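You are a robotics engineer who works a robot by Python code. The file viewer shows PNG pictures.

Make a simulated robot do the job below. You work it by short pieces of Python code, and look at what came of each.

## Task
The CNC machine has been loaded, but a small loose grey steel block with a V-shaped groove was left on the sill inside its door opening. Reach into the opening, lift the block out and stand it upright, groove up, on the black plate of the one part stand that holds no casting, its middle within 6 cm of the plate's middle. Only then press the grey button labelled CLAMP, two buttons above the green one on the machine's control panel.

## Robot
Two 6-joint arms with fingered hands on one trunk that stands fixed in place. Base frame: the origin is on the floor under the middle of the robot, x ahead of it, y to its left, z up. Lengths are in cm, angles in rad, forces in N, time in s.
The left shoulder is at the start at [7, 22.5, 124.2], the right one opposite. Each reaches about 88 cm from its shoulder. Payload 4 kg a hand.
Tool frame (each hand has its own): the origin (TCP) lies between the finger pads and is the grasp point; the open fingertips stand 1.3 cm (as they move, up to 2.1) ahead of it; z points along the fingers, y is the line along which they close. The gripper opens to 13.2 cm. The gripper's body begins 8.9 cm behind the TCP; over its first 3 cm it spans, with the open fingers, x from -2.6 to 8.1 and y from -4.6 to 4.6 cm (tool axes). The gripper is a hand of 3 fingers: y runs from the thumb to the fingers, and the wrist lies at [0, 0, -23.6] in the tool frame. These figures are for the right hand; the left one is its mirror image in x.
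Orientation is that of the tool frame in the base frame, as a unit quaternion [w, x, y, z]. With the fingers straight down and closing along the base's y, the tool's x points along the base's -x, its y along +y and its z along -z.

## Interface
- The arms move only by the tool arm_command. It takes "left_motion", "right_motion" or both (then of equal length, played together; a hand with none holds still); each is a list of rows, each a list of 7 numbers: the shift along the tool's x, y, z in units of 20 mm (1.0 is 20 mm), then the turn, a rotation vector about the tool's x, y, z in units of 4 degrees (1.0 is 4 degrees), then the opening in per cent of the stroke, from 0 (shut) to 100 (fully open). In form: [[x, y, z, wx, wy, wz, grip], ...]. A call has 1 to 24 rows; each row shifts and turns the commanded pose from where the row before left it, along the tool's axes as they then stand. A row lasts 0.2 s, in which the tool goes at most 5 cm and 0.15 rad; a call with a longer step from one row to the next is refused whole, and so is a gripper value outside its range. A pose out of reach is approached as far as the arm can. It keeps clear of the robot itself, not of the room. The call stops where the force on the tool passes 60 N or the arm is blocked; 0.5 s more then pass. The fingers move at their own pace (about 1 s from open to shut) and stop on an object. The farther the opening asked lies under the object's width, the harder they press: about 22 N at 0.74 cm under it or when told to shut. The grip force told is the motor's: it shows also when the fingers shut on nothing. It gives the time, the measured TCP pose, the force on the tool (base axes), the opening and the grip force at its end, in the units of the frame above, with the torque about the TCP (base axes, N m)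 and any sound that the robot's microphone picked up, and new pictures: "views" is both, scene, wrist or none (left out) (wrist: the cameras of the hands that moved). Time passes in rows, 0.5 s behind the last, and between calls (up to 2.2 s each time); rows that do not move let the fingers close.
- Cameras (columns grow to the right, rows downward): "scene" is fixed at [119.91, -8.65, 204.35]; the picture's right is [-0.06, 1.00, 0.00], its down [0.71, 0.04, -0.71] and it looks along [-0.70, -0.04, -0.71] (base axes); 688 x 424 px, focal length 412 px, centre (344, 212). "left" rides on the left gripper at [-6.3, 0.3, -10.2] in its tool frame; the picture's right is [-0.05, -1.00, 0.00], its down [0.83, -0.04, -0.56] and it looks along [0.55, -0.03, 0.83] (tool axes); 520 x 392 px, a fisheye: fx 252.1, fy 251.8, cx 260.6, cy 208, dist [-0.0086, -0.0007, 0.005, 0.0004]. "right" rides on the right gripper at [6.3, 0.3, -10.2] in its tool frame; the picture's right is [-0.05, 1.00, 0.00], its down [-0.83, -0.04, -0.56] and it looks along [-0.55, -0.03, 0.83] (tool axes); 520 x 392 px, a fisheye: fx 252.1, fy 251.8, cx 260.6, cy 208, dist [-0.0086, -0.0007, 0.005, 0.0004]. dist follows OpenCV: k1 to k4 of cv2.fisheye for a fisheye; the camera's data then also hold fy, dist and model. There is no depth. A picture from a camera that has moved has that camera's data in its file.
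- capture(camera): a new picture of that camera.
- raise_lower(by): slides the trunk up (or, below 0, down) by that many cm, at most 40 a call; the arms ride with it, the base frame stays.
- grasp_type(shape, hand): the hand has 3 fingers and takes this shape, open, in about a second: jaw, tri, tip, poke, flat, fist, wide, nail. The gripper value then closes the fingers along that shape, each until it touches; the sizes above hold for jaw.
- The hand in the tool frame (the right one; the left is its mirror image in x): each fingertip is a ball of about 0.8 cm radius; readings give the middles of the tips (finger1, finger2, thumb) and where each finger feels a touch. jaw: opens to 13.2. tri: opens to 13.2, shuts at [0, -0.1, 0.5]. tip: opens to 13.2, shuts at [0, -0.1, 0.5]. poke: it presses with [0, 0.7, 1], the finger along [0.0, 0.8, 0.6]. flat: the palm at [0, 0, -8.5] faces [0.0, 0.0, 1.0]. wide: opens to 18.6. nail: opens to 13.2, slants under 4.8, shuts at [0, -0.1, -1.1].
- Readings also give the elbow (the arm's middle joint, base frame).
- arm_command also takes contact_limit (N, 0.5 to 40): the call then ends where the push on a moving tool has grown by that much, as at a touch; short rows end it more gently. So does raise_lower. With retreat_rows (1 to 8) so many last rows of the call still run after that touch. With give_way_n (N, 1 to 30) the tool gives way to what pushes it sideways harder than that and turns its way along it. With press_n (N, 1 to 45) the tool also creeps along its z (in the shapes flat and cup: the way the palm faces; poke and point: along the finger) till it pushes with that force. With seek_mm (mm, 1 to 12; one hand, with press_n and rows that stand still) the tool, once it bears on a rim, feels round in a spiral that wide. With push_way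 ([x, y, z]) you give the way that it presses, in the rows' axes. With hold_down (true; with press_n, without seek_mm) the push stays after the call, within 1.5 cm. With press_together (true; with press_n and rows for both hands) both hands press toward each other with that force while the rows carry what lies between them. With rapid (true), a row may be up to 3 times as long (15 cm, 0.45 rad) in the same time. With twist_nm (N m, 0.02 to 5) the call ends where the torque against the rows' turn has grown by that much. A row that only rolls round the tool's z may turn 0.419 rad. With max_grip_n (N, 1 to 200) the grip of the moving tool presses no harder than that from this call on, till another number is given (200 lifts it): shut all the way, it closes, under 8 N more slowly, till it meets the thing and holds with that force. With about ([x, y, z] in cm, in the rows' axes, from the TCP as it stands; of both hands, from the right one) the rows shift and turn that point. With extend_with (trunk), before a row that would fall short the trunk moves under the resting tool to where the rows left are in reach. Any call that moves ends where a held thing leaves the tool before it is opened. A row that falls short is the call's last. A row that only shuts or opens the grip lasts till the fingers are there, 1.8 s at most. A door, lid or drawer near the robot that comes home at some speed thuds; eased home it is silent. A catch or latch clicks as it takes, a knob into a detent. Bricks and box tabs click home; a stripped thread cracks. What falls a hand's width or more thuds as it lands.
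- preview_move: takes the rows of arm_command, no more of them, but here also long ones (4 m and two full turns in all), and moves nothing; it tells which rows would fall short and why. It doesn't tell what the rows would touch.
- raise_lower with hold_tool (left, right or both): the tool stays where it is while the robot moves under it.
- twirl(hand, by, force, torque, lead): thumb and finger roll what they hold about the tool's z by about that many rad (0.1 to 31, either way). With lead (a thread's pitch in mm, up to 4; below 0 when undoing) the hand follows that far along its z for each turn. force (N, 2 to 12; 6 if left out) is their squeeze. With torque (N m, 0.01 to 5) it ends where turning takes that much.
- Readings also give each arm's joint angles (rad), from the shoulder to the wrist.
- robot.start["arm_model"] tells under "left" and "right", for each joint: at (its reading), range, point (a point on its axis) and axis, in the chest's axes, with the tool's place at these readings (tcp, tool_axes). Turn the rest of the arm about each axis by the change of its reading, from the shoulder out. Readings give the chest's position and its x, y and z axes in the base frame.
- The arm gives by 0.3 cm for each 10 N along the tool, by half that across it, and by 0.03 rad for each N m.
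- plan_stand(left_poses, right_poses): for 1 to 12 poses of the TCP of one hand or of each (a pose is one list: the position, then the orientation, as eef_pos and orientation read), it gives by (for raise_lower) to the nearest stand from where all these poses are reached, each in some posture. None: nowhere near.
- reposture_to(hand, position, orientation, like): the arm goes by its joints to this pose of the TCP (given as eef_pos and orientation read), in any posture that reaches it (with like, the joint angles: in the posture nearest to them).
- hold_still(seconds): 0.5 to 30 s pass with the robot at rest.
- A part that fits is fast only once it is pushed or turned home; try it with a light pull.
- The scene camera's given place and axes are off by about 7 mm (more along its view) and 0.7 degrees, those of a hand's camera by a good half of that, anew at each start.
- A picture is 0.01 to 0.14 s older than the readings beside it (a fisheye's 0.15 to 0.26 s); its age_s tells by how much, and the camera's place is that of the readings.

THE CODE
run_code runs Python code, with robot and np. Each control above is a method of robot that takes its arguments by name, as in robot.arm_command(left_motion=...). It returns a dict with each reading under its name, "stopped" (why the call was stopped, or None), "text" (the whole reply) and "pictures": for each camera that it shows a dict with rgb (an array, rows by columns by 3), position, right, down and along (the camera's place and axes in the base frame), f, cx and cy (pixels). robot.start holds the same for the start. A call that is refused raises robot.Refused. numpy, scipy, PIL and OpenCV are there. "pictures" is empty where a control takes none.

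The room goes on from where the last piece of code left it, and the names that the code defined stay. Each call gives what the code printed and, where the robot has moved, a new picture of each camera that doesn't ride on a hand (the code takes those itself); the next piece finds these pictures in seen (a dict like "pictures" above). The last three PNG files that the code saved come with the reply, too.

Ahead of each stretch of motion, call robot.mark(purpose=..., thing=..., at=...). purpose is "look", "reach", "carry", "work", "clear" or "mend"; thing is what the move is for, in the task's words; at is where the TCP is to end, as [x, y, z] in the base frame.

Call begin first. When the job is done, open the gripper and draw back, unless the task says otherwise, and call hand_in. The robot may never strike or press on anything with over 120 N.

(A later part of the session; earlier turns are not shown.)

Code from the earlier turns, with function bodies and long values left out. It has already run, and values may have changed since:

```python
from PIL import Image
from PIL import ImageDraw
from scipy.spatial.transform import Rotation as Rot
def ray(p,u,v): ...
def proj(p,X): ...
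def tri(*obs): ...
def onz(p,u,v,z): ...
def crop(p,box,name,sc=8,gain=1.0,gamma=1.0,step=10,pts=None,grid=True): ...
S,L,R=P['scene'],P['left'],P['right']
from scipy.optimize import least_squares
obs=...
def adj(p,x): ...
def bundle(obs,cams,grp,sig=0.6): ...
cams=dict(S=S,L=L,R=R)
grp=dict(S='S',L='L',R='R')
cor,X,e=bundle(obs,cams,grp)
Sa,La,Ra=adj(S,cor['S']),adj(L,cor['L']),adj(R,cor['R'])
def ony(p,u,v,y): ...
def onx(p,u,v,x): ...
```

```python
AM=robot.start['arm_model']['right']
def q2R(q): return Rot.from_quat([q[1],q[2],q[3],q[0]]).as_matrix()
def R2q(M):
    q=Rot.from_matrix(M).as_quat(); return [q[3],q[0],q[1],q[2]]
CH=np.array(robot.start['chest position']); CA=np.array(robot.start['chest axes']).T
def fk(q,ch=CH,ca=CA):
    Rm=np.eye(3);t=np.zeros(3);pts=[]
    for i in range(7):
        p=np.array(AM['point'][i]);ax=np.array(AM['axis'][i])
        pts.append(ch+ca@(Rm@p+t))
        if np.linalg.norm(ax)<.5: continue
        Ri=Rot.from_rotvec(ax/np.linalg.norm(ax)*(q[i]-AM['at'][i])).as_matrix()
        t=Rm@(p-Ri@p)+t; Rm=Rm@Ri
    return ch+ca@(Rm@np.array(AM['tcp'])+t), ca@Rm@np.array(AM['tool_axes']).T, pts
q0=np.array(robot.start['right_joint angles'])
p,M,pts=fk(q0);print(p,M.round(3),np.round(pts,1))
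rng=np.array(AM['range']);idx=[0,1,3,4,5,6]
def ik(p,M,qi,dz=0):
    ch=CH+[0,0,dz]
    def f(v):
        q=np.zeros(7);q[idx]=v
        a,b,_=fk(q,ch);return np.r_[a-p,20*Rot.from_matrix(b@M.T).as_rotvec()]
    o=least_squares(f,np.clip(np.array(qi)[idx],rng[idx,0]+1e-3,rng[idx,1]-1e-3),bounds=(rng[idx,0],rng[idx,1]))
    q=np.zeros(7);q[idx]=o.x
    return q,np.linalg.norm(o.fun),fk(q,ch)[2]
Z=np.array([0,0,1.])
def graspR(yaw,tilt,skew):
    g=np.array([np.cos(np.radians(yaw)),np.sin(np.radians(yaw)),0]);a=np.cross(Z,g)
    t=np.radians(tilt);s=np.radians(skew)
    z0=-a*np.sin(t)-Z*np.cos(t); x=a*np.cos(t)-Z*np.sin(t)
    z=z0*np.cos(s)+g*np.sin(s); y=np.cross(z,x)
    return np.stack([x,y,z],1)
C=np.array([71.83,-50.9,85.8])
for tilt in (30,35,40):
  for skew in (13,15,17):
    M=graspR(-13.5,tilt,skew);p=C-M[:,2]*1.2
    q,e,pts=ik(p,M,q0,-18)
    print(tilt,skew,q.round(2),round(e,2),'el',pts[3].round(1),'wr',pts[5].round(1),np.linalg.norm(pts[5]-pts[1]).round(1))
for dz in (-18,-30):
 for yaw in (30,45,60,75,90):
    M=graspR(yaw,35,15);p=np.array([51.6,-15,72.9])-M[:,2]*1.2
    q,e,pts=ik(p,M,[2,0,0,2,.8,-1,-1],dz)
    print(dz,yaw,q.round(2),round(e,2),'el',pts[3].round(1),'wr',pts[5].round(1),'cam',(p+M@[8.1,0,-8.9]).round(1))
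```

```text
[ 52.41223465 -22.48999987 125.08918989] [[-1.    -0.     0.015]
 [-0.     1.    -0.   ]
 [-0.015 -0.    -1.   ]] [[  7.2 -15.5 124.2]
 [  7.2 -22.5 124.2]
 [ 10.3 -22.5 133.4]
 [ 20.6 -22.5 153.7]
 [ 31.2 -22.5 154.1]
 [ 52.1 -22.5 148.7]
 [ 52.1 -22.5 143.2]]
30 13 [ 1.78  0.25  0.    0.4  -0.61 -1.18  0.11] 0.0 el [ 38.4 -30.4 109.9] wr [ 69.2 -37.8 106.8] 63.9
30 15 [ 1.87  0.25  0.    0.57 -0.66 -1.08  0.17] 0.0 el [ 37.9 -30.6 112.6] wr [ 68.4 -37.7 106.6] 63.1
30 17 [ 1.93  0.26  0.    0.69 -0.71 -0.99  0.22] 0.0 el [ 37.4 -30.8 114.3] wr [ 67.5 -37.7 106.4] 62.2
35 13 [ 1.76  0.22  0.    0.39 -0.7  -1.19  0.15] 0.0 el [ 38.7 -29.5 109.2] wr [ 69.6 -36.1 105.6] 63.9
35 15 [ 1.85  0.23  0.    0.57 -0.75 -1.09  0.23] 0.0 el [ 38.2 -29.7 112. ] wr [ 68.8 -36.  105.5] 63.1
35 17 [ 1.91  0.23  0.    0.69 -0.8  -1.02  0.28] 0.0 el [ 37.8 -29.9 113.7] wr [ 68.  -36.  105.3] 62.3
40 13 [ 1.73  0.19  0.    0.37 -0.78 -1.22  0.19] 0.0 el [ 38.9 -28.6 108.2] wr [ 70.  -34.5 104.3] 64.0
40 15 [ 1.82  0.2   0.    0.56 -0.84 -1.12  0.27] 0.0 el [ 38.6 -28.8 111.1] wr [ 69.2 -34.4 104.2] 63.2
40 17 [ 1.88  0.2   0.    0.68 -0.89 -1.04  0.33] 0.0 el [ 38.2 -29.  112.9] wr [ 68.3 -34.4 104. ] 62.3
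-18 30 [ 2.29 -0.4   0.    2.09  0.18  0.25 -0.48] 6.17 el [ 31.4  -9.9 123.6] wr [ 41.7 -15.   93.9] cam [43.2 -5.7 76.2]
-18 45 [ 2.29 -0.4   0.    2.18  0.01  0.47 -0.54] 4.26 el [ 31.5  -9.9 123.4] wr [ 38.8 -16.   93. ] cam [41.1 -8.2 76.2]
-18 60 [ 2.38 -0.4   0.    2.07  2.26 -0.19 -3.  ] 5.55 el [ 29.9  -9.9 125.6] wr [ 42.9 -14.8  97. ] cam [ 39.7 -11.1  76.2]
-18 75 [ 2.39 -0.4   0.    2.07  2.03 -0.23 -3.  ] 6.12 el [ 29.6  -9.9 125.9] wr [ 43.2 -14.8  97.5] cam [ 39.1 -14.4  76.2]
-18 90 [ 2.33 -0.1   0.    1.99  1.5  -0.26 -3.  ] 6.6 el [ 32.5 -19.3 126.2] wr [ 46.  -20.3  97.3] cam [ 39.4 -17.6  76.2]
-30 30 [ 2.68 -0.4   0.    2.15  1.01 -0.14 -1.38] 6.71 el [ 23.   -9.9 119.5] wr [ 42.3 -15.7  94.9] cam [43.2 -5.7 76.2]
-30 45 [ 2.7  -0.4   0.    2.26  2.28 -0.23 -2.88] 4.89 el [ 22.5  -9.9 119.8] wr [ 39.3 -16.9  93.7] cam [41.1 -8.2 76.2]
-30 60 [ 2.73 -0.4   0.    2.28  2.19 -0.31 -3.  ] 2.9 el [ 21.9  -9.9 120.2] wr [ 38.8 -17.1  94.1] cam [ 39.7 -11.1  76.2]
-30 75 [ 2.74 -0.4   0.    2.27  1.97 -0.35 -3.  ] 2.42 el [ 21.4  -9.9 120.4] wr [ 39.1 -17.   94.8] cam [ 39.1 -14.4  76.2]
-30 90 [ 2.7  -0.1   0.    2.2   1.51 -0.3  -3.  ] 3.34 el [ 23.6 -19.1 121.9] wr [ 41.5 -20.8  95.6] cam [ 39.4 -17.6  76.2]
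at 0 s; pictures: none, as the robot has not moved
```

```python
st=robot.start
ptsA=[];ptsB=[]
for h in ('left','right'):
    m=st['arm_model'][h]
    p=np.array(st[h+'_eef_pos']);M=q2R(st[h+'_orientation'])
    pm=CH+CA@np.array(m['tcp']);Mm=CA@np.array(m['tool_axes']).T
    print(h,p,pm.round(2),M[:,2].round(3),Mm[:,2].round(3))
    for t in list(st[h+'_fingertips'])+[[0,0,-23.6],[0,0,-13.8]]:
        ptsA.append(proj(Sa,p+M@np.array(t))); ptsB.append(proj(Sa,pm+Mm@np.array(t)))
def crop2(p,box,name,sc,A,B=[],gamma=.8):
    crop(p,box,name,sc=sc,gamma=gamma,grid=False,pts=A)
    im=Image.open(name);d=ImageDraw.Draw(im)
    for q in B:
        x=(q[0]-box[0]+.5)*sc;y=(q[1]-box[1]+.5)*sc
        d.ellipse([x-3,y-3,x+3,y+3],outline='lime')
    im.save(name)
crop2(S,(255,140,355,270),'a.png',8,ptsA,ptsB)
crop2(S,(450,95,580,240),'b.png',7,ptsA,ptsB)
M=q2R(st['right_orientation']);p=np.array(st['right_eef_pos'])
crop2(R,(0,0,520,392),'c.png',2,[proj(R,p+M@np.array(t)) for t in st['right_fingertips']])
```

```text
left [ 54.84  22.5  137.91] [ 52.3   22.51 138.95] [-0.002 -0.    -1.   ] [ 0.017  0.    -1.   ]
right [ 54.75 -22.52 124.1 ] [ 52.46 -22.49 125.17] [-0.002 -0.    -1.   ] [ 0.018 -0.    -1.   ]
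at 0 s; pictures: a.png, b.png, c.png
```

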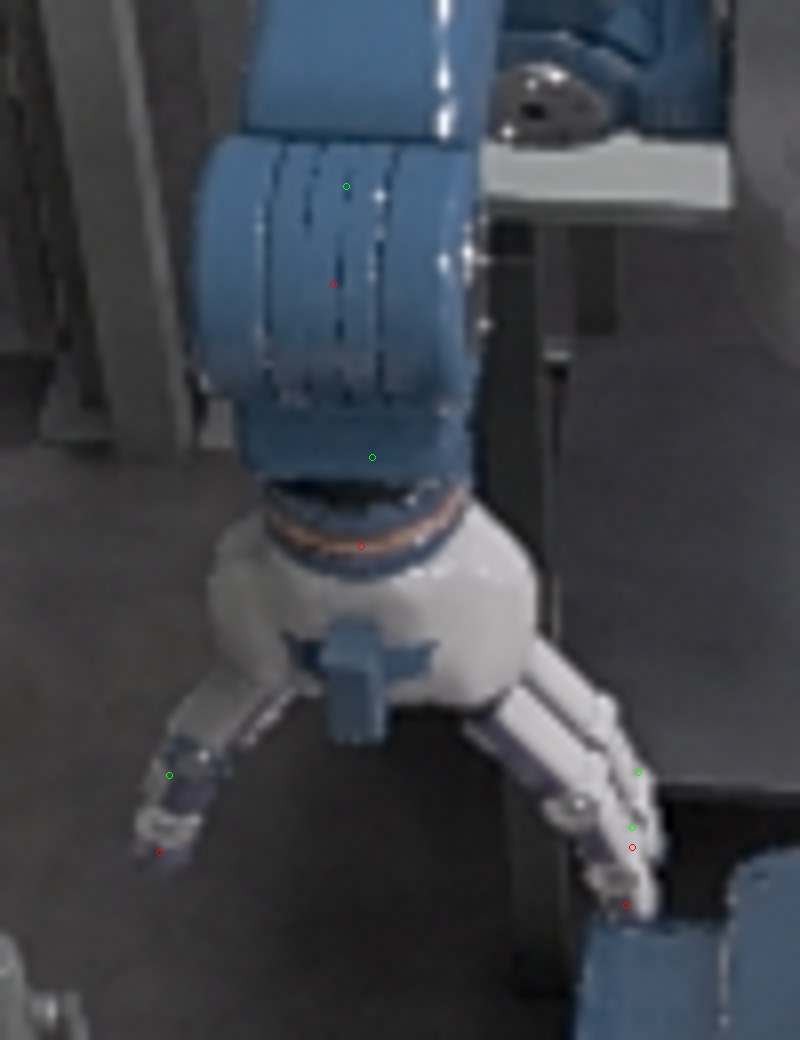

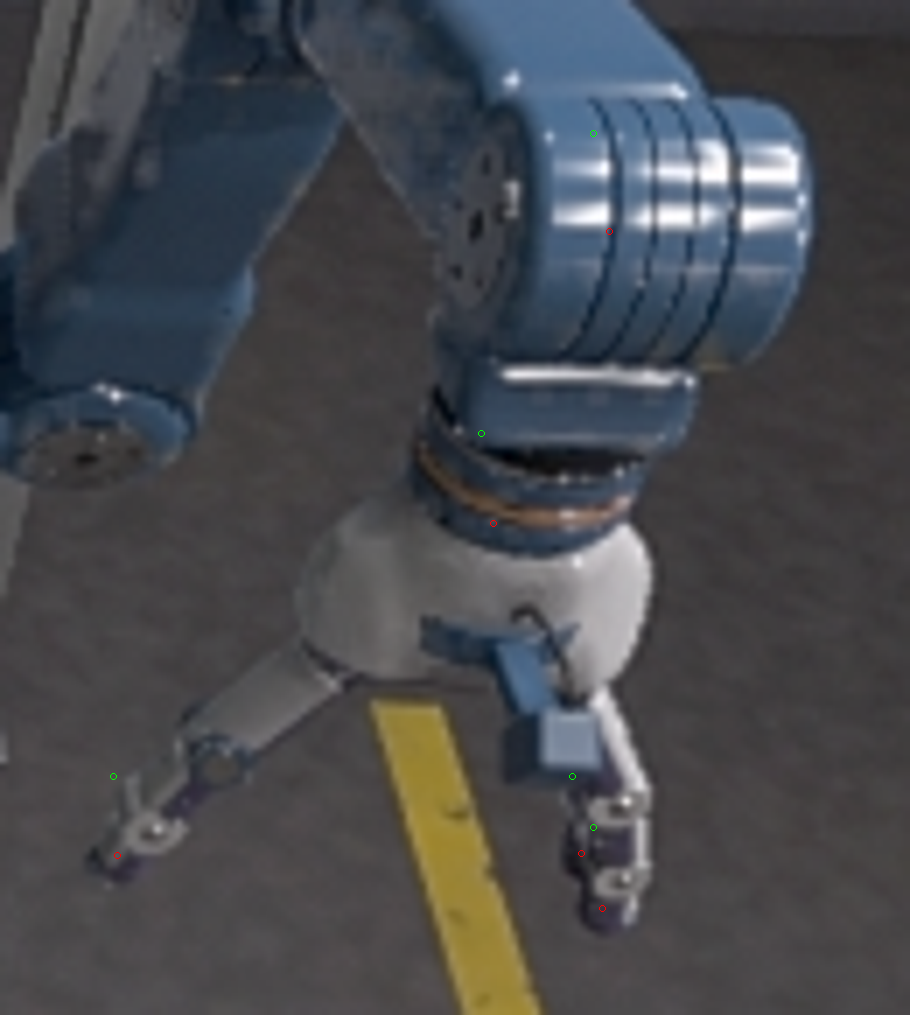

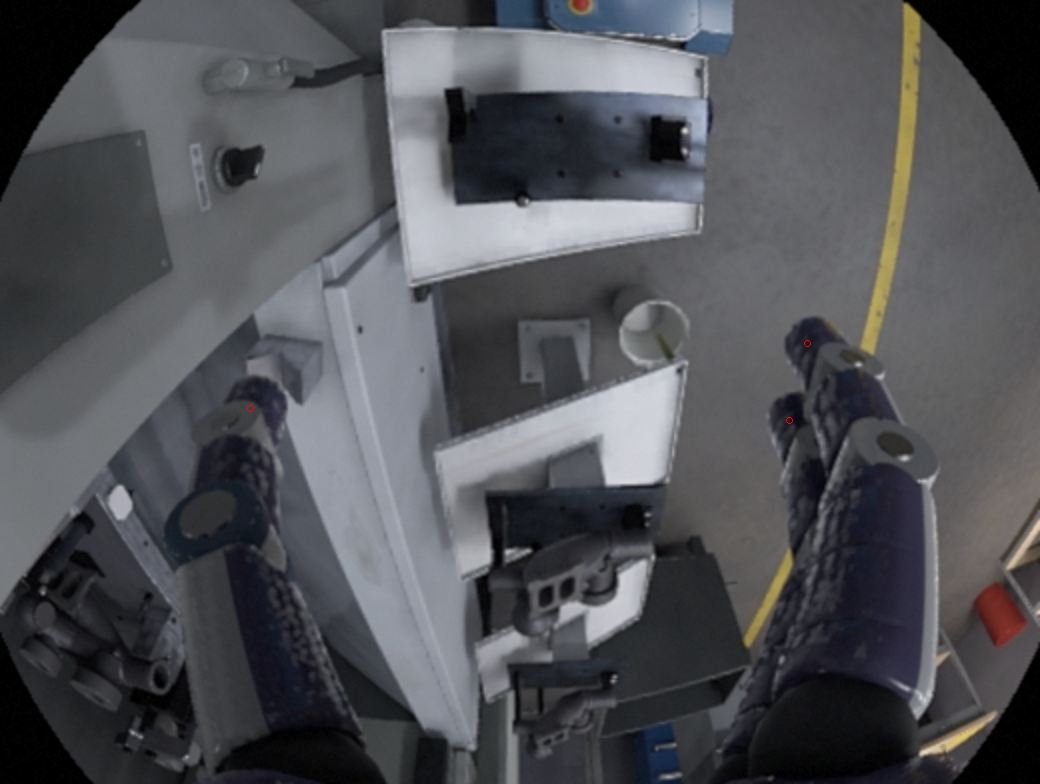

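```python
def pose(p,M): return [float(v) for v in list(p)+list(R2q(M))]
for tilt in (30,35,42):
  for skew in (4,6,8,10,12,14,16):
    M=graspR(-13.5,tilt,skew);p=C-M[:,2]*1.2
    try:
        r=robot.plan_stand(right_poses=[pose(p,M)])
        print(tilt,skew,r['text'][:200].replace('\n',' | '))
    except Exception as e: print(tilt,skew,e)
print(r.keys())
```

```text
30 4 by: None
30 6 by: None
30 8 by: None
30 10 by: None
30 12 by: None
30 14 by: None
30 16 by: None
35 4 by: None
35 6 by: None
35 8 by: None
35 10 by: None
35 12 by: None
35 14 by: None
35 16 by: None
42 4 by: None
42 6 by: None
42 8 by: None
42 10 by: None
42 12 by: None
42 14 by: None
42 16 by: None
dict_keys(['stopped', 'text', 'by', 'pictures'])
at 0 s; pictures: scene
```

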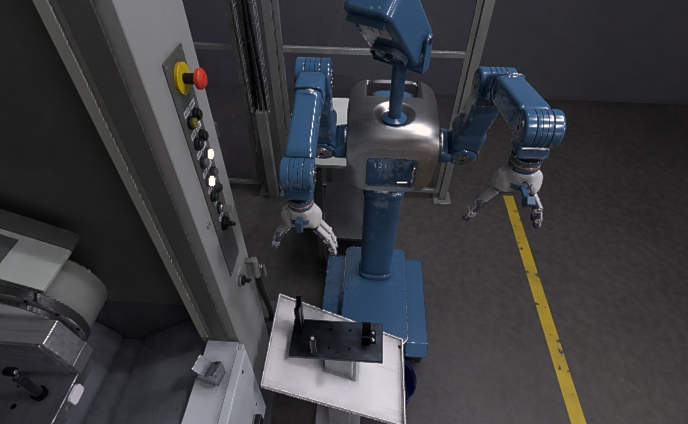

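```python
for tilt in (35,):
  for skew in (18,20,22,24,26,30,35,40):
    M=graspR(-13.5,tilt,skew);p=C-M[:,2]*1.2
    r=robot.plan_stand(right_poses=[pose(p,M)])
    print(tilt,skew,r['text'][:200].replace('\n',' | '),(p-23.6*M[:,2]).round(1))
def step(p0,M0,p1,M1,grip):
    return [float(v) for v in list(M0.T@(p1-p0)/2)+list(np.degrees(Rot.from_matrix(M0.T@M1).as_rotvec())/4)+[grip]]
p0=np.array(st['right_eef_pos']);M0=q2R(st['right_orientation'])
for skew in (8,12,15,20):
    M=graspR(-13.5,35,skew);p=C-M[:,2]*1.2+[0,0,18]
    r=robot.preview_move(right_motion=[step(p0,M0,p,M,60)])
    print(skew,r['text'])
print(r.keys())
```

```text
35 18 by: None [ 67.5 -36.  105.1]
35 20 by: None [ 66.7 -35.9 104.9]
35 22 by: -20.0 [ 65.9 -35.9 104.6]
35 24 by: -20.0 [ 65.1 -35.9 104.4]
35 26 by: -20.0 [ 64.2 -35.9 104.1]
35 30 by: -20.0 [ 62.6 -36.  103.4]
35 35 by: -20.0 [ 60.7 -36.2 102.4]
35 40 by: -20.0 [ 58.9 -36.6 101.4]
8 right hand would fall short: row 1 (row 1: the arm is stretched; short by 2.0 cm and 0.087 rad; no clear posture reaches the last pose from here; it does with the tool turned by [0.297, -0.349, 0.262] rad about the base axes; with extend_with the robot looks for a place from which the rows are in reach)
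right fingertips at the last pose, as now bent (base frame): [[79.1, -50.7, 104.6], [78.6, -52.6, 106.0], [64.2, -49.3, 103.6]]
12 every row is in reach
right fingertips at the last pose, as now bent (base frame): [[79.0, -50.4, 105.0], [78.5, -52.3, 106.4], [64.2, -49.6, 103.2]]
15 every row is in reach
right fingertips at the last pose, as now bent (base frame): [[78.9, -50.2, 105.3], [78.5, -52.1, 106.7], [64.2, -49.8, 102.9]]
20 every row is in reach
right fingertips at the last pose, as now bent (base frame): [[78.8, -49.8, 105.8], [78.3, -51.7, 107.2], [64.2, -50.2, 102.3]]
dict_keys(['stopped', 'text', 'every row is in reach', 'right fingertips at the last pose, as now bent (base frame)', 'pictures'])
at 0 s; pictures: scene
```

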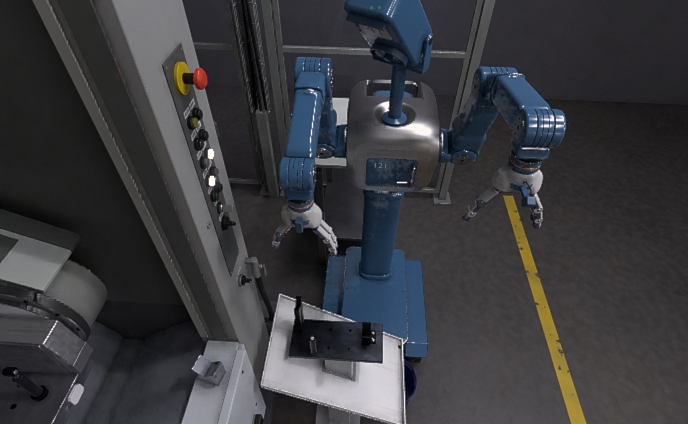

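```python
import re
def pv(p,M,p0=p0,M0=M0):
    return robot.preview_move(right_motion=[step(p0,M0,np.array(p,float),M,60)])['text'].split('\n')[0]
for x in (68,70,71,72,73,74,76,80):
    print(x,pv([x,-22.5,100.6],M0)[:130])
for skew in (9,10,11,12):
    M=graspR(-13.5,35,skew);p=C-M[:,2]*1.2+[0,0,18]
    print(skew,(p-23.6*M[:,2]).round(1),pv(p,M)[:130])
for z in (60,80,100,120,140):
  for x in np.arange(72,62,-1.):
    r=robot.plan_stand(right_poses=[pose([x,-22.5,z],M0)])
    if r['by'] is not None: print(z,x,r['by']);break
```

```text
68 every row is in reach
70 every row is in reach
71 every row is in reach
72 right hand would fall short: row 1 (row 1: the arm is stretched; short by 1.0 cm and 0.0 rad; no clear posture reaches the last po
73 right hand would fall short: row 1 (row 1: the arm is stretched; short by 2.6 cm and 0.0 rad; no clear posture reaches the last po
74 right hand would fall short: row 1 (row 1: the arm is stretched; short by 4.1 cm and 0.0 rad; no clear posture reaches the last po
76 right hand would fall short: row 1 (row 1: the arm is stretched; short by 7.1 cm and 0.0 rad; no clear posture reaches the last po
80 right hand would fall short: row 1 (row 1: the arm is stretched; short by 12.3 cm and 0.0 rad; no clear posture reaches the last p
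9 [ 71.3 -36.3 123.9] right hand would fall short: row 1 (row 1: the arm is stretched; short by 1.4 cm and 0.07 rad; no clear posture reaches the last p
10 [ 70.9 -36.3 123.8] right hand would fall short: row 1 (row 1: the arm is stretched; short by 0.9 cm and 0.035 rad; no clear posture reaches the last 
11 [ 70.5 -36.2 123.7] right hand would fall short: row 1 (row 1: the arm is stretched; short by 0.4 cm and 0.017 rad; no clear posture reaches the last 
12 [ 70.1 -36.2 123.7] every row is in reach
60 68.0 -40.0
80 68.0 -20.0
100 68.0 0.0
120 64.0 0.0
at 0 s; pictures: scene
```

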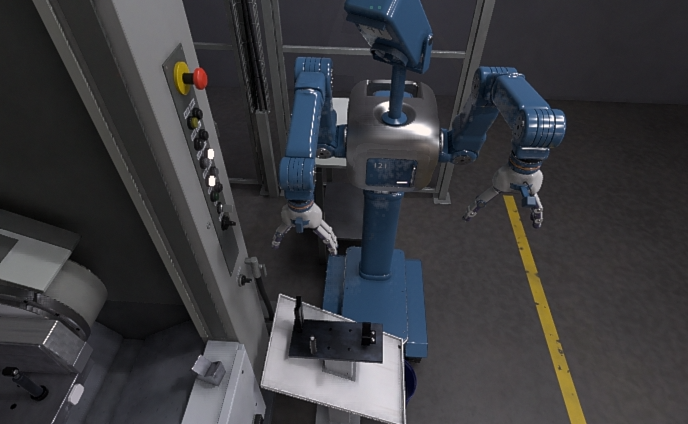

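```python
print('table leg foot',onz(Sa,322,262,0),'table edge',[onz(Sa,330,164,z) for z in (70,80,90,100)])
Rp=Rot.from_rotvec([0,0.0191,0]).as_matrix()
def ik2(p,M,qi,dz=0):
    q,e,pts=ik(Rp.T@p,Rp.T@M,qi,dz); return q,e,[Rp@x for x in pts]
def handR(az,tilt):
    # az: heading of the fingers (deg), tilt from straight down; camera underneath
    h=np.array([np.cos(np.radians(az)),np.sin(np.radians(az)),0]);t=np.radians(tilt)
    z=h*np.sin(t)-Z*np.cos(t); x=-h*np.cos(t)-Z*np.sin(t)
    return np.stack([x,np.cross(z,x),z],1)
for tilt in (40,45,50):
  for az in (-88,-86,-84,-82,-80,-78):
    M=handR(az,tilt);h=M[:,2]*[1,1,0];h/=np.linalg.norm(h)
    p=np.array([71.83,-50.9,85.8])+.6*h-1.2*M[:,2]
    w=p-23.6*M[:,2]
    print(tilt,az,w.round(1),np.hypot(w[0]-7.17,w[1]+22.5).round(1),pv(p+[0,0,124.2-w[2]],M)[:90])
```

```text
table leg foot [-34.72 -31.35   0.  ] table edge [array([-44.5 , -25.64,  70.  ]), array([-32.25, -24.36,  80.  ]), array([-20.  , -23.09,  90.  ]), array([ -7.74, -21.82, 100.  ])]
40 -88 [ 71.3 -35.6 104.8] 65.4 right hand would fall short: row 1 (row 1: the arm is stretched; short by 1.2 cm and 0.052
40 -86 [ 70.8 -35.6 104.8] 64.9 right hand would fall short: row 1 (row 1: the arm is stretched; short by 0.6 cm and 0.017
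40 -84 [ 70.2 -35.6 104.8] 64.4 every row is in reach
40 -82 [ 69.7 -35.7 104.8] 63.9 every row is in reach
40 -80 [ 69.2 -35.8 104.8] 63.4 every row is in reach
40 -78 [ 68.6 -35.9 104.8] 62.9 every row is in reach
45 -88 [ 71.2 -34.  103.3] 65.1 right hand would fall short: row 1 (row 1: the arm is stretched; short by 0.7 cm and 0.035
45 -86 [ 70.6 -34.  103.3] 64.5 every row is in reach
45 -84 [ 70.1 -34.1 103.3] 63.9 every row is in reach
45 -82 [ 69.5 -34.1 103.3] 63.4 every row is in reach
45 -80 [ 68.9 -34.2 103.3] 62.8 every row is in reach
45 -78 [ 68.3 -34.3 103.3] 62.3 every row is in reach
50 -88 [ 71.2 -32.5 101.7] 64.8 right hand would fall short: row 1 (row 1: the arm is stretched; short by 0.3 cm and 0.017
50 -86 [ 70.5 -32.5 101.7] 64.2 every row is in reach
50 -84 [ 69.9 -32.6 101.7] 63.5 every row is in reach
50 -82 [ 69.3 -32.7 101.7] 62.9 every row is in reach
50 -80 [ 68.6 -32.8 101.7] 62.3 every row is in reach
50 -78 [ 68.  -32.9 101.7] 61.7 every row is in reach
at 0 s; pictures: scene
```

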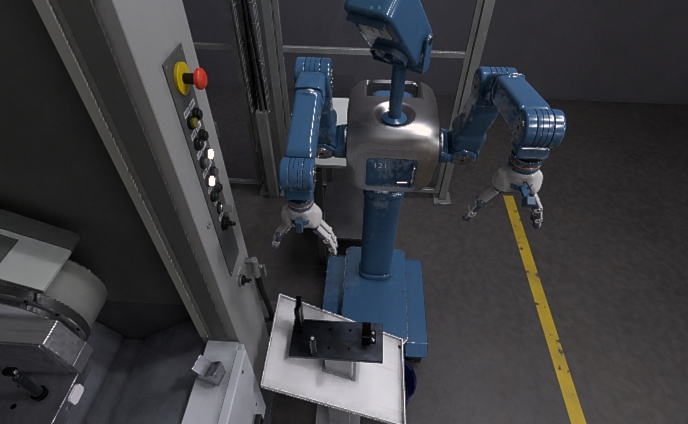

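```python
tilt=45
for dz in (-20,-10,0,5):
  for az in (-30,-20,-10,0,10,20):
    M=handR(az,tilt);h=M[:,2]*[1,1,0];h/=np.linalg.norm(h)
    p=np.array([51.6,-15.8,72.9])+.6*h-1.2*M[:,2]
    out=[]
    for qi in ([1.5,-.3,0,1.9,-2.4,-.7,1.],[1.5,-.3,0,1.9,.3,.7,-1.6]):
        q,e,pts=ik2(p,M,qi,dz); out.append((q.round(2).tolist(),round(e,2)))
    print(dz,az,out)
```

```text
-20 -30 [([2.31, -0.4, 0.0, 2.23, -2.86, -0.56, 2.14], np.float64(6.89)), ([2.34, -0.4, 0.0, 2.28, 0.14, 0.58, -0.89], np.float64(6.67))]
-20 -20 [([2.25, -0.4, 0.0, 2.27, -2.86, -0.76, 2.02], np.float64(5.96)), ([2.32, -0.4, 0.0, 2.32, 0.08, 0.73, -0.97], np.float64(5.05))]
-20 -10 [([2.18, -0.4, 0.0, 2.29, -2.86, -0.94, 1.91], np.float64(5.54)), ([2.31, -0.4, 0.0, 2.35, 0.03, 0.82, -1.06], np.float64(3.29))]
-20 0 [([2.12, -0.4, 0.0, 2.3, -2.86, -1.08, 1.81], np.float64(5.92)), ([2.3, -0.4, 0.0, 2.37, -0.03, 0.88, -1.15], np.float64(1.44))]
-20 10 [([2.07, -0.4, 0.0, 2.31, -2.86, -1.18, 1.71], np.float64(7.12)), ([2.3, -0.34, 0.0, 2.38, -0.12, 0.92, -1.29], np.float64(0.0))]
-20 20 [([2.04, -0.4, 0.0, 2.31, -2.86, -1.25, 1.6], np.float64(8.88)), ([2.28, -0.08, 0.0, 2.36, -0.31, 0.9, -1.55], np.float64(0.0))]
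-10 -30 [([1.96, -0.4, 0.0, 2.08, -2.72, -0.78, 2.06], np.float64(5.27)), ([1.96, -0.4, 0.0, 2.08, 0.42, 0.78, -1.09], np.float64(5.27))]
-10 -20 [([1.95, -0.4, 0.0, 2.12, -2.81, -0.9, 1.99], np.float64(3.64)), ([1.95, -0.4, 0.0, 2.12, 0.33, 0.89, -1.15], np.float64(3.64))]
-10 -10 [([1.93, -0.4, 0.0, 2.14, -2.86, -0.98, 1.91], np.float64(1.92)), ([1.94, -0.4, 0.0, 2.15, 0.26, 0.97, -1.22], np.float64(1.89))]
-10 0 [([1.9, -0.4, 0.0, 2.14, -2.86, -1.05, 1.78], np.float64(1.76)), ([1.94, -0.4, 0.0, 2.17, 0.19, 1.01, -1.31], np.float64(0.06))]
-10 10 [([1.87, -0.4, 0.0, 2.13, -2.86, -1.1, 1.67], np.float64(3.7)), ([1.93, -0.23, 0.0, 2.18, -0.03, 1.06, -1.48], np.float64(0.0))]
-10 20 [([1.85, -0.4, 0.0, 2.12, -2.86, -1.13, 1.55], np.float64(6.02)), ([1.93, -0.05, 0.0, 2.16, -0.26, 1.04, -1.64], np.float64(0.0))]
0 -30 [([1.62, -0.4, 0.0, 1.77, -2.45, -0.88, 1.83], np.float64(2.79)), ([1.62, -0.4, 0.0, 1.77, 0.69, 0.88, -1.32], np.float64(2.79))]
0 -20 [([1.62, -0.4, 0.0, 1.81, -2.57, -0.95, 1.79], np.float64(1.24)), ([1.62, -0.4, 0.0, 1.81, 0.57, 0.95, -1.35], np.float64(1.24))]
0 -10 [([1.62, -0.38, 0.0, 1.86, -2.7, -1.01, 1.74], np.float64(0.0)), ([1.62, -0.38, 0.0, 1.86, 0.44, 1.01, -1.4], np.float64(0.0))]
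0 0 [([1.61, -0.31, 0.0, 1.88, -2.86, -1.06, 1.66], np.float64(0.7)), ([1.61, -0.27, 0.0, 1.89, 0.21, 1.07, -1.48], np.float64(0.0))]
0 10 [([1.61, -0.32, 0.0, 1.88, -2.86, -1.06, 1.55], np.float64(3.05)), ([1.61, -0.15, 0.0, 1.89, -0.02, 1.09, -1.58], np.float64(0.0))]
0 20 [([1.62, -0.34, 0.0, 1.88, -2.86, -1.05, 1.43], np.float64(5.39)), ([1.61, -0.03, 0.0, 1.88, -0.25, 1.06, -1.67], np.float64(0.0))]
5 -30 [([1.45, -0.4, 0.0, 1.57, -2.31, -0.9, 1.68], np.float64(1.07)), ([1.45, -0.4, 0.0, 1.57, 0.83, 0.9, -1.46], np.float64(1.08))]
5 -20 [([1.46, -0.38, 0.0, 1.63, -2.47, -0.96, 1.68], np.float64(0.0)), ([1.46, -0.38, 0.0, 1.63, 0.67, 0.96, -1.47], np.float64(0.0))]
5 -10 [([1.46, -0.31, 0.0, 1.68, -2.71, -1.02, 1.66], np.float64(0.0)), ([1.46, -0.31, 0.0, 1.68, 0.43, 1.02, -1.48], np.float64(0.0))]
5 0 [([1.45, -0.26, 0.0, 1.7, -2.86, -1.05, 1.59], np.float64(0.81)), ([1.45, -0.22, 0.0, 1.71, 0.2, 1.06, -1.54], np.float64(0.0))]
5 10 [([1.46, -0.27, 0.0, 1.71, -2.86, -1.04, 1.47], np.float64(3.17)), ([1.45, -0.12, 0.0, 1.72, -0.03, 1.07, -1.61], np.float64(0.0))]
5 20 [([1.47, -0.29, 0.0, 1.71, -2.86, -1.01, 1.36], np.float64(5.5)), ([1.46, -0.03, 0.0, 1.71, -0.26, 1.04, -1.67], np.float64(0.0))]
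at 0 s; pictures: none, as the robot has not moved
```

```python
from scipy.spatial.transform import Slerp
def cur(r): return np.array(r['right_eef_pos'],float),q2R(r['right_orientation'])
def ease(n): 
    t=np.arange(1,n+1)/n; return t*t*(3-2*t)
def line(p0,M0,p1,M1,n,s=None):
    sl=Slerp([0,1],Rot.from_matrix([M0,M1])); s=ease(n) if s is None else s
    return [(p0+(p1-p0)*t,sl(min(t,1)).as_matrix()) for t in s]
def rows(p0,M0,poses,grips):
    out=[];grips=np.broadcast_to(grips,(len(poses),))
    for (p,M),g in zip(poses,grips):
        out.append(step(p0,M0,p,M,float(g)));p0,M0=p,M
    a=np.array(out);print('n',len(out),'max step cm',(2*np.linalg.norm(a[:,:3],axis=1)).max().round(2),'rad',np.radians(4*np.linalg.norm(a[:,3:6],axis=1)).max().round(3))
    return out
def show(r):
    for k in ('stopped','time_s','right_eef_pos','right_orientation','right_contact_force','right_ft_torque','right_opening','right_gripper_force','right_fingertips','right_joint angles','right_elbow','chest position','chest axes'):
        print(k,r.get(k))
    print([l for l in r['text'].split('\n') if 'touch' in l or 'sound' in l or 'heard' in l or 'short' in l])
def big(p,name,sc=2,gamma=.8): crop(p,(0,0,p['rgb'].shape[1],p['rgb'].shape[0]),name,sc=sc,gamma=gamma,grid=False)
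Mg=handR(-82,48);hg=Mg[:,2]*[1,1,0];hg/=np.linalg.norm(hg)
pg=np.array([71.83,-50.9,85.8])+.6*hg-1.2*Mg[:,2]
pre=pg-11*Mg[:,2]
print(pg,pre)
robot.mark(purpose='reach',thing='grey steel block with the V-shaped groove',at=[float(v) for v in pg])
r=robot.raise_lower(by=-19);show(r)
p0,M0=cur(r)
n=16
rw=rows(p0,M0,line(p0,M0,pre,Mg,n),np.linspace(100,80,n))
pr=robot.preview_move(right_motion=rw+[step(pre,Mg,pg,Mg,80)]);print(pr['text'])
```

```text
[ 71.78939294 -50.61106573  86.60295673] [ 70.65170947 -42.51602723  93.9633934 ]
stopped None
time_s 3.0
right_eef_pos [54.59, -22.57, 105.09]
right_orientation [-0.001, -0.001, 1.0, 0.0]
right_contact_force [-0.1, 0.6, 0.2]
right_ft_torque [0.0, 0.02, 0.01]
right_opening 13.2
right_gripper_force 0.1
right_fingertips [[1.18, 7.37, 0.47], [-1.18, 7.38, 0.44], [0.04, -7.5, 0.41]]
right_joint angles [2.798, 0.002, 0.0, 1.473, -0.002, -1.307, -1.571]
right_elbow [20.65, -22.38, 134.71]
chest position [1.92, 0.01, 105.21]
chest axes [[0.9998, 0.0, -0.0188], [0.0, 1.0, 0.0], [0.0188, 0.0, 0.9998]]
[]
n 16 max step cm 2.6 rad 0.151
every row is in reach
right fingertips at the last pose, as now bent (base frame): [[79.0, -49.1, 85.5], [79.2, -50.7, 87.2], [64.3, -51.9, 86.4]]
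at 3 s; pictures: scene
```

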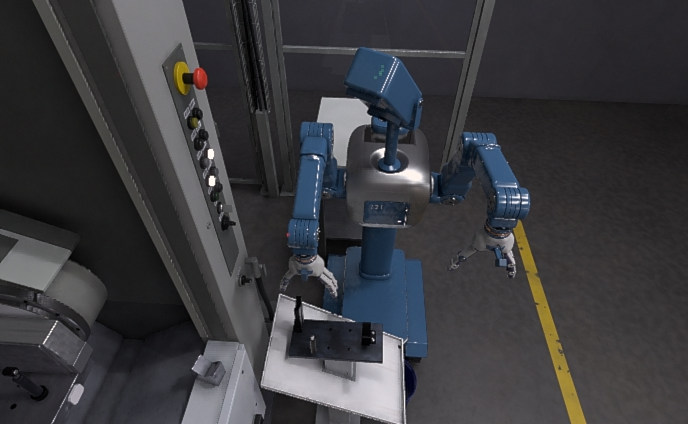

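```python
R1=robot.capture(camera='right')['pictures']['right']
n=17
rw=rows(p0,M0,line(p0,M0,pre,Mg,n),np.linspace(100,80,n))
r=robot.arm_command(right_motion=rw);show(r)
R2=robot.capture(camera='right')['pictures']['right']
S2=robot.capture(camera='scene')['pictures']['scene']
big(R1,'a.png');big(R2,'b.png');crop(S2,(160,230,340,424),'c.png',sc=5,gamma=.8,grid=False)
```

```text
n 17 max step cm 2.46 rad 0.143
stopped None
time_s 7.3
right_eef_pos [70.54, -42.61, 93.94]
right_orientation [0.306, 0.601, 0.688, -0.268]
right_contact_force [0.0, 0.1, -0.1]
right_ft_torque [-0.01, -0.01, 0.01]
right_opening 10.63
right_gripper_force 0.0
right_fingertips [[1.19, 6.1, 0.69], [-1.13, 6.11, 0.53], [0.07, -6.21, 0.39]]
right_joint angles [2.15, 0.049, 0.0, 0.97, -0.944, -1.182, 0.213]
right_elbow [35.46, -24.17, 120.56]
chest position [1.96, 0.01, 105.21]
chest axes [[0.9998, 0.0, -0.0192], [0.0, 1.0, 0.0], [0.0192, 0.0, 0.9998]]
[]
at 7 s; pictures: scene, a.png, b.png, c.png
```

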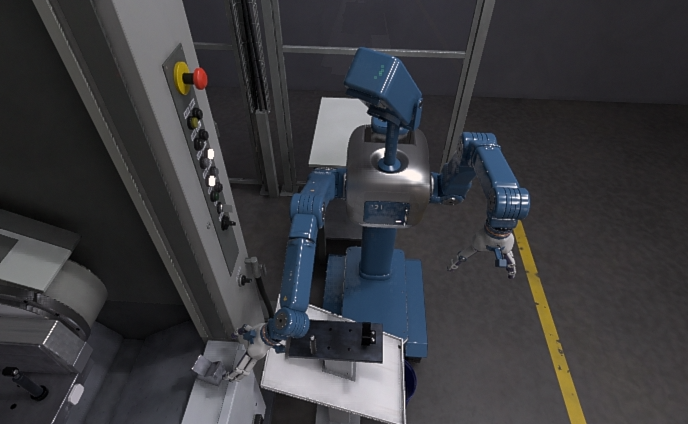

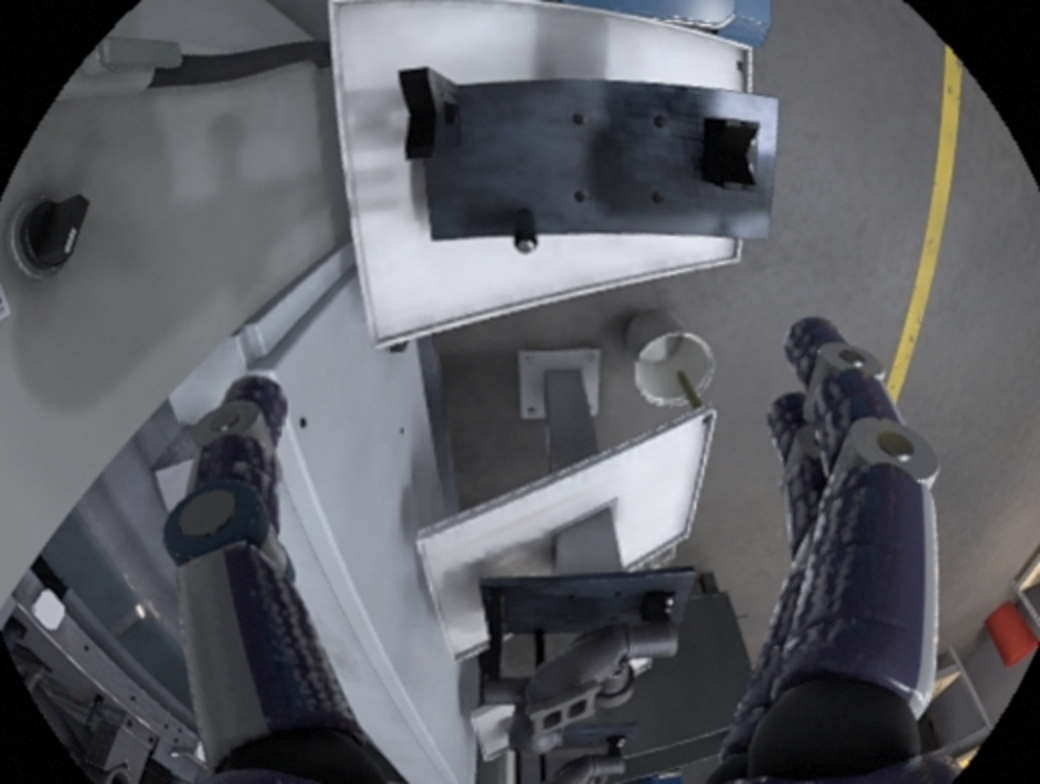

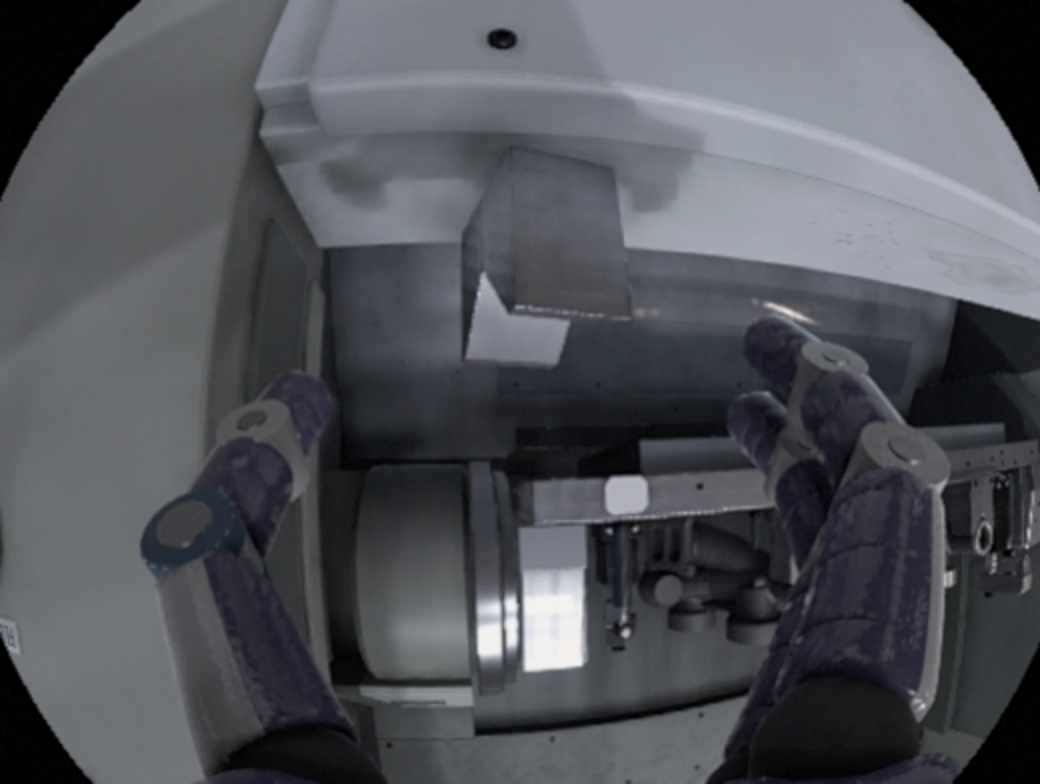

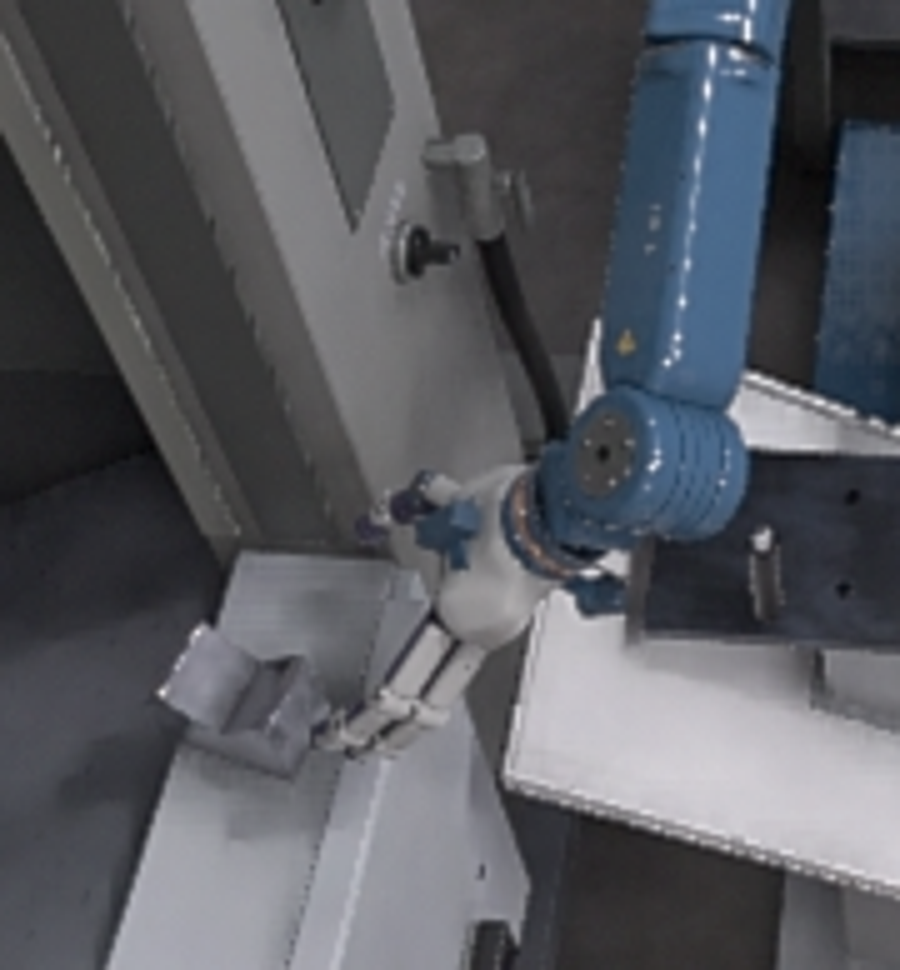

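```python
crop(R2,(220,60,330,195),'a.png',sc=8,gamma=.8)
crop(R1,(190,20,400,135),'b.png',sc=6,gamma=.7)
crop(R2,(110,0,270,140),'c.png',sc=6,gamma=.8)
```

```text
at 7 s; pictures: a.png, b.png, c.png
```

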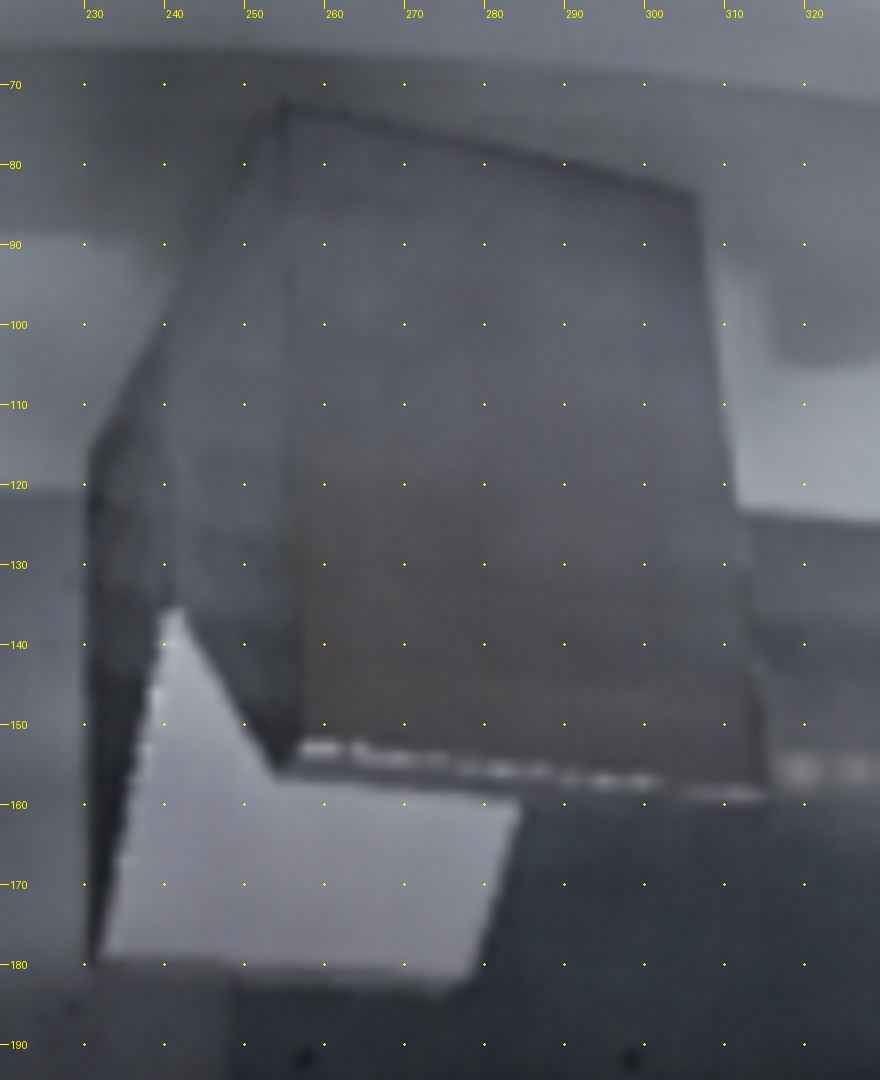

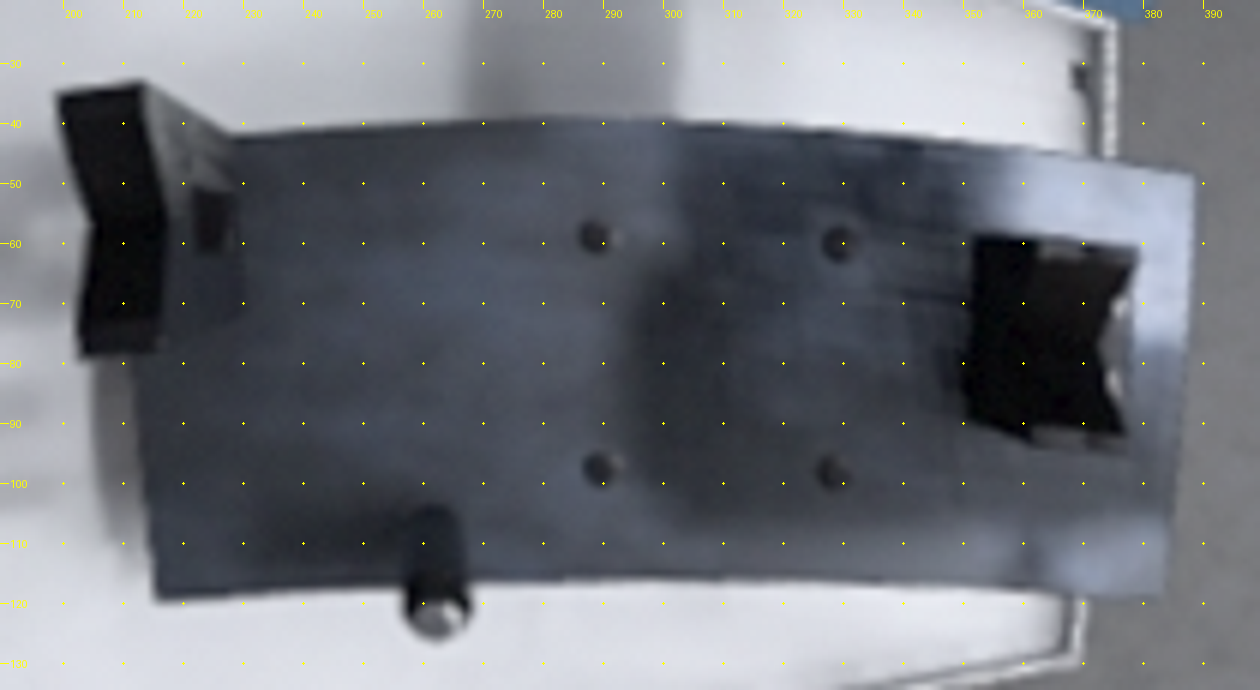

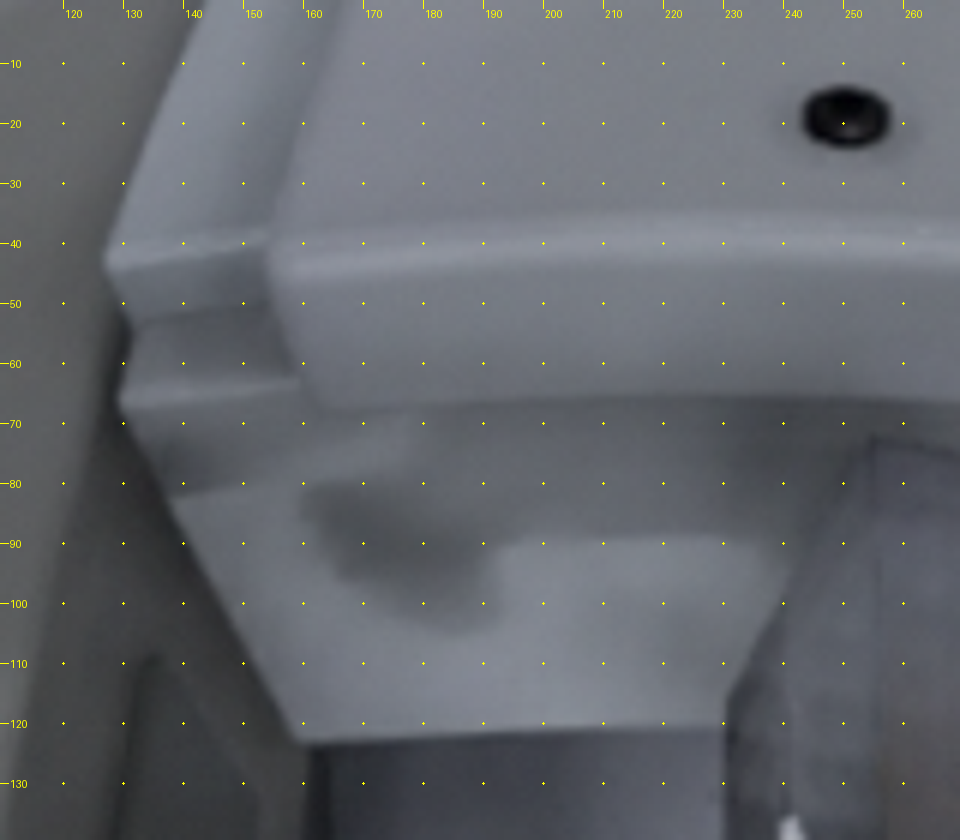

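```python
obs['hA']['R1']=(288.7,58.8);obs['hB']['R1']=(329.5,60);obs['hC']['R1']=(289.7,97.5);obs['hD']['R1']=(328.3,98.2)
obs['p_sl']['R1']=(388.7,48.3);obs['p_ll']['R1']=(383.3,118.7);obs['p_ls']['R1']=(215.3,119.8);obs['pin']['R1']=(262.3,121)
obs['hole']['R2']=(250.5,19)
obs['k_b+s']['R2']=(254.7,72.3);obs['k_b+l']['R2']=(306.5,83.7);obs['k_t+s']['R2']=(256.7,152.5);obs['k_t+l']['R2']=(315.5,158.5)
obs['k_t-s']['R2']=(230.5,181.5);obs['k_t-l']['R2']=(277.5,184)
obs['k_b-s']=dict(R=(131.5,167),R2=(230.3,116.5))
obs['k_v']=dict(S=(211,361.5),R=(139.5,176),R2=(241,135))
obs['sillc']=dict(S=(207.5,339.5),L=(487,111),R2=(159,123))
cams.update(R1=R1,R2=R2);grp.update(R1='R',R2='R')
cor,X,e=bundle(obs,cams,grp)
print(e);print({g:(c[:3].round(2),np.degrees(c[3:]).round(2)) for g,c in cor.items()})
for n,x in X.items(): print(n,x.round(2))
Sa=adj(S,cor['S'])
```

```text
0.27286217590251466
{'L': (array([ 0.08,  0.05, -0.19]), array([0.1 , 0.08, 0.26])), 'R': (array([-0.37,  0.19,  0.12]), array([-0.02,  0.74, -0.11])), 'S': (array([0.11, 0.13, 0.36]), array([-0.61,  0.09, -0.28]))}
hA [ 48.4  -17.56  71.19]
hB [ 48.38 -10.6   71.26]
hC [ 55.31 -17.56  71.21]
hD [ 55.32 -10.67  71.24]
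p_sl [44.88  0.84 70.97]
p_ll [58.81  0.93 70.65]
p_ls [ 58.77 -30.82  70.74]
pin [ 57.01 -22.46  81.14]
t_ss [ 34.94 -38.05  70.74]
t_sl [35.1  11.39 42.24]
t_ls [ 69.41 -38.21  70.37]
t_ll [69.38 11.38 42.18]
drain [38.38  9.92 41.47]
b1 [49.36 -2.62 72.51]
b2 [51.94 -2.54 72.42]
pan_s [ 44.76 -44.53 107.8 ]
pan_l [ 53.98 -44.6  107.91]
k_t-s [ 69.03 -52.85  90.58]
k_t-l [ 73.46 -53.83  90.66]
k_t+s [ 70.77 -46.57  90.27]
k_t+l [ 75.16 -47.54  90.28]
k_b+s [ 70.83 -46.43  83.59]
k_b+l [ 75.15 -47.39  83.67]
hole [ 70.14 -41.76  82.64]
k_b-s [ 69.04 -53.92  83.43]
k_v [ 69.91 -50.11  87.34]
sillc [ 61.33 -54.69  83.42]
at 7 s; pictures: none, as the robot has not moved
```

```python
p0,M0=cur(r)
gb=np.array([np.cos(np.radians(-12.7)),np.sin(np.radians(-12.7)),0]);ab=np.cross(Z,gb)
Cb=np.array([72.1,-50.6,83.55])
for az in (-80,-82,-84,-85,-86,-88,-90,-92):
    M=handR(az,48);p=Cb+.2*ab+2.6*Z-.55*M[:,2]
    w=p-23.6*M[:,2]
    print(az,p.round(2),w.round(1),np.linalg.norm(w-[8.9,-22.5,105.2]).round(1),pv(p,M,p0,M0)[:100])
```

```text
-80 [ 72.07 -50.    86.52] [ 69.  -32.7 102.3] 61.1 every row is in reach
-82 [ 72.09 -50.    86.52] [ 69.6 -32.6 102.3] 61.7 every row is in reach
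-84 [ 72.1  -50.    86.52] [ 70.3 -32.6 102.3] 62.3 every row is in reach
-85 [ 72.11 -50.    86.52] [ 70.6 -32.5 102.3] 62.6 every row is in reach
-86 [ 72.12 -50.    86.52] [ 70.9 -32.5 102.3] 62.9 right hand would fall short: row 1 (row 1: the arm is stretched; short by 0.4 cm and 0.0 rad; no cle
-88 [ 72.13 -50.    86.52] [ 71.5 -32.5 102.3] 63.5 right hand would fall short: row 1 (row 1: the arm is stretched; short by 1.8 cm and 0.017 rad; no c
-90 [ 72.14 -50.    86.52] [ 72.1 -32.5 102.3] 64.1 right hand would fall short: row 1 (row 1: the arm is stretched; short by 2.7 cm and 0.035 rad; no c
-92 [ 72.16 -50.    86.52] [ 72.8 -32.5 102.3] 64.7 right hand would fall short: row 1 (row 1: the arm is stretched; short by 3.7 cm and 0.052 rad; no c
at 7 s; pictures: scene
```

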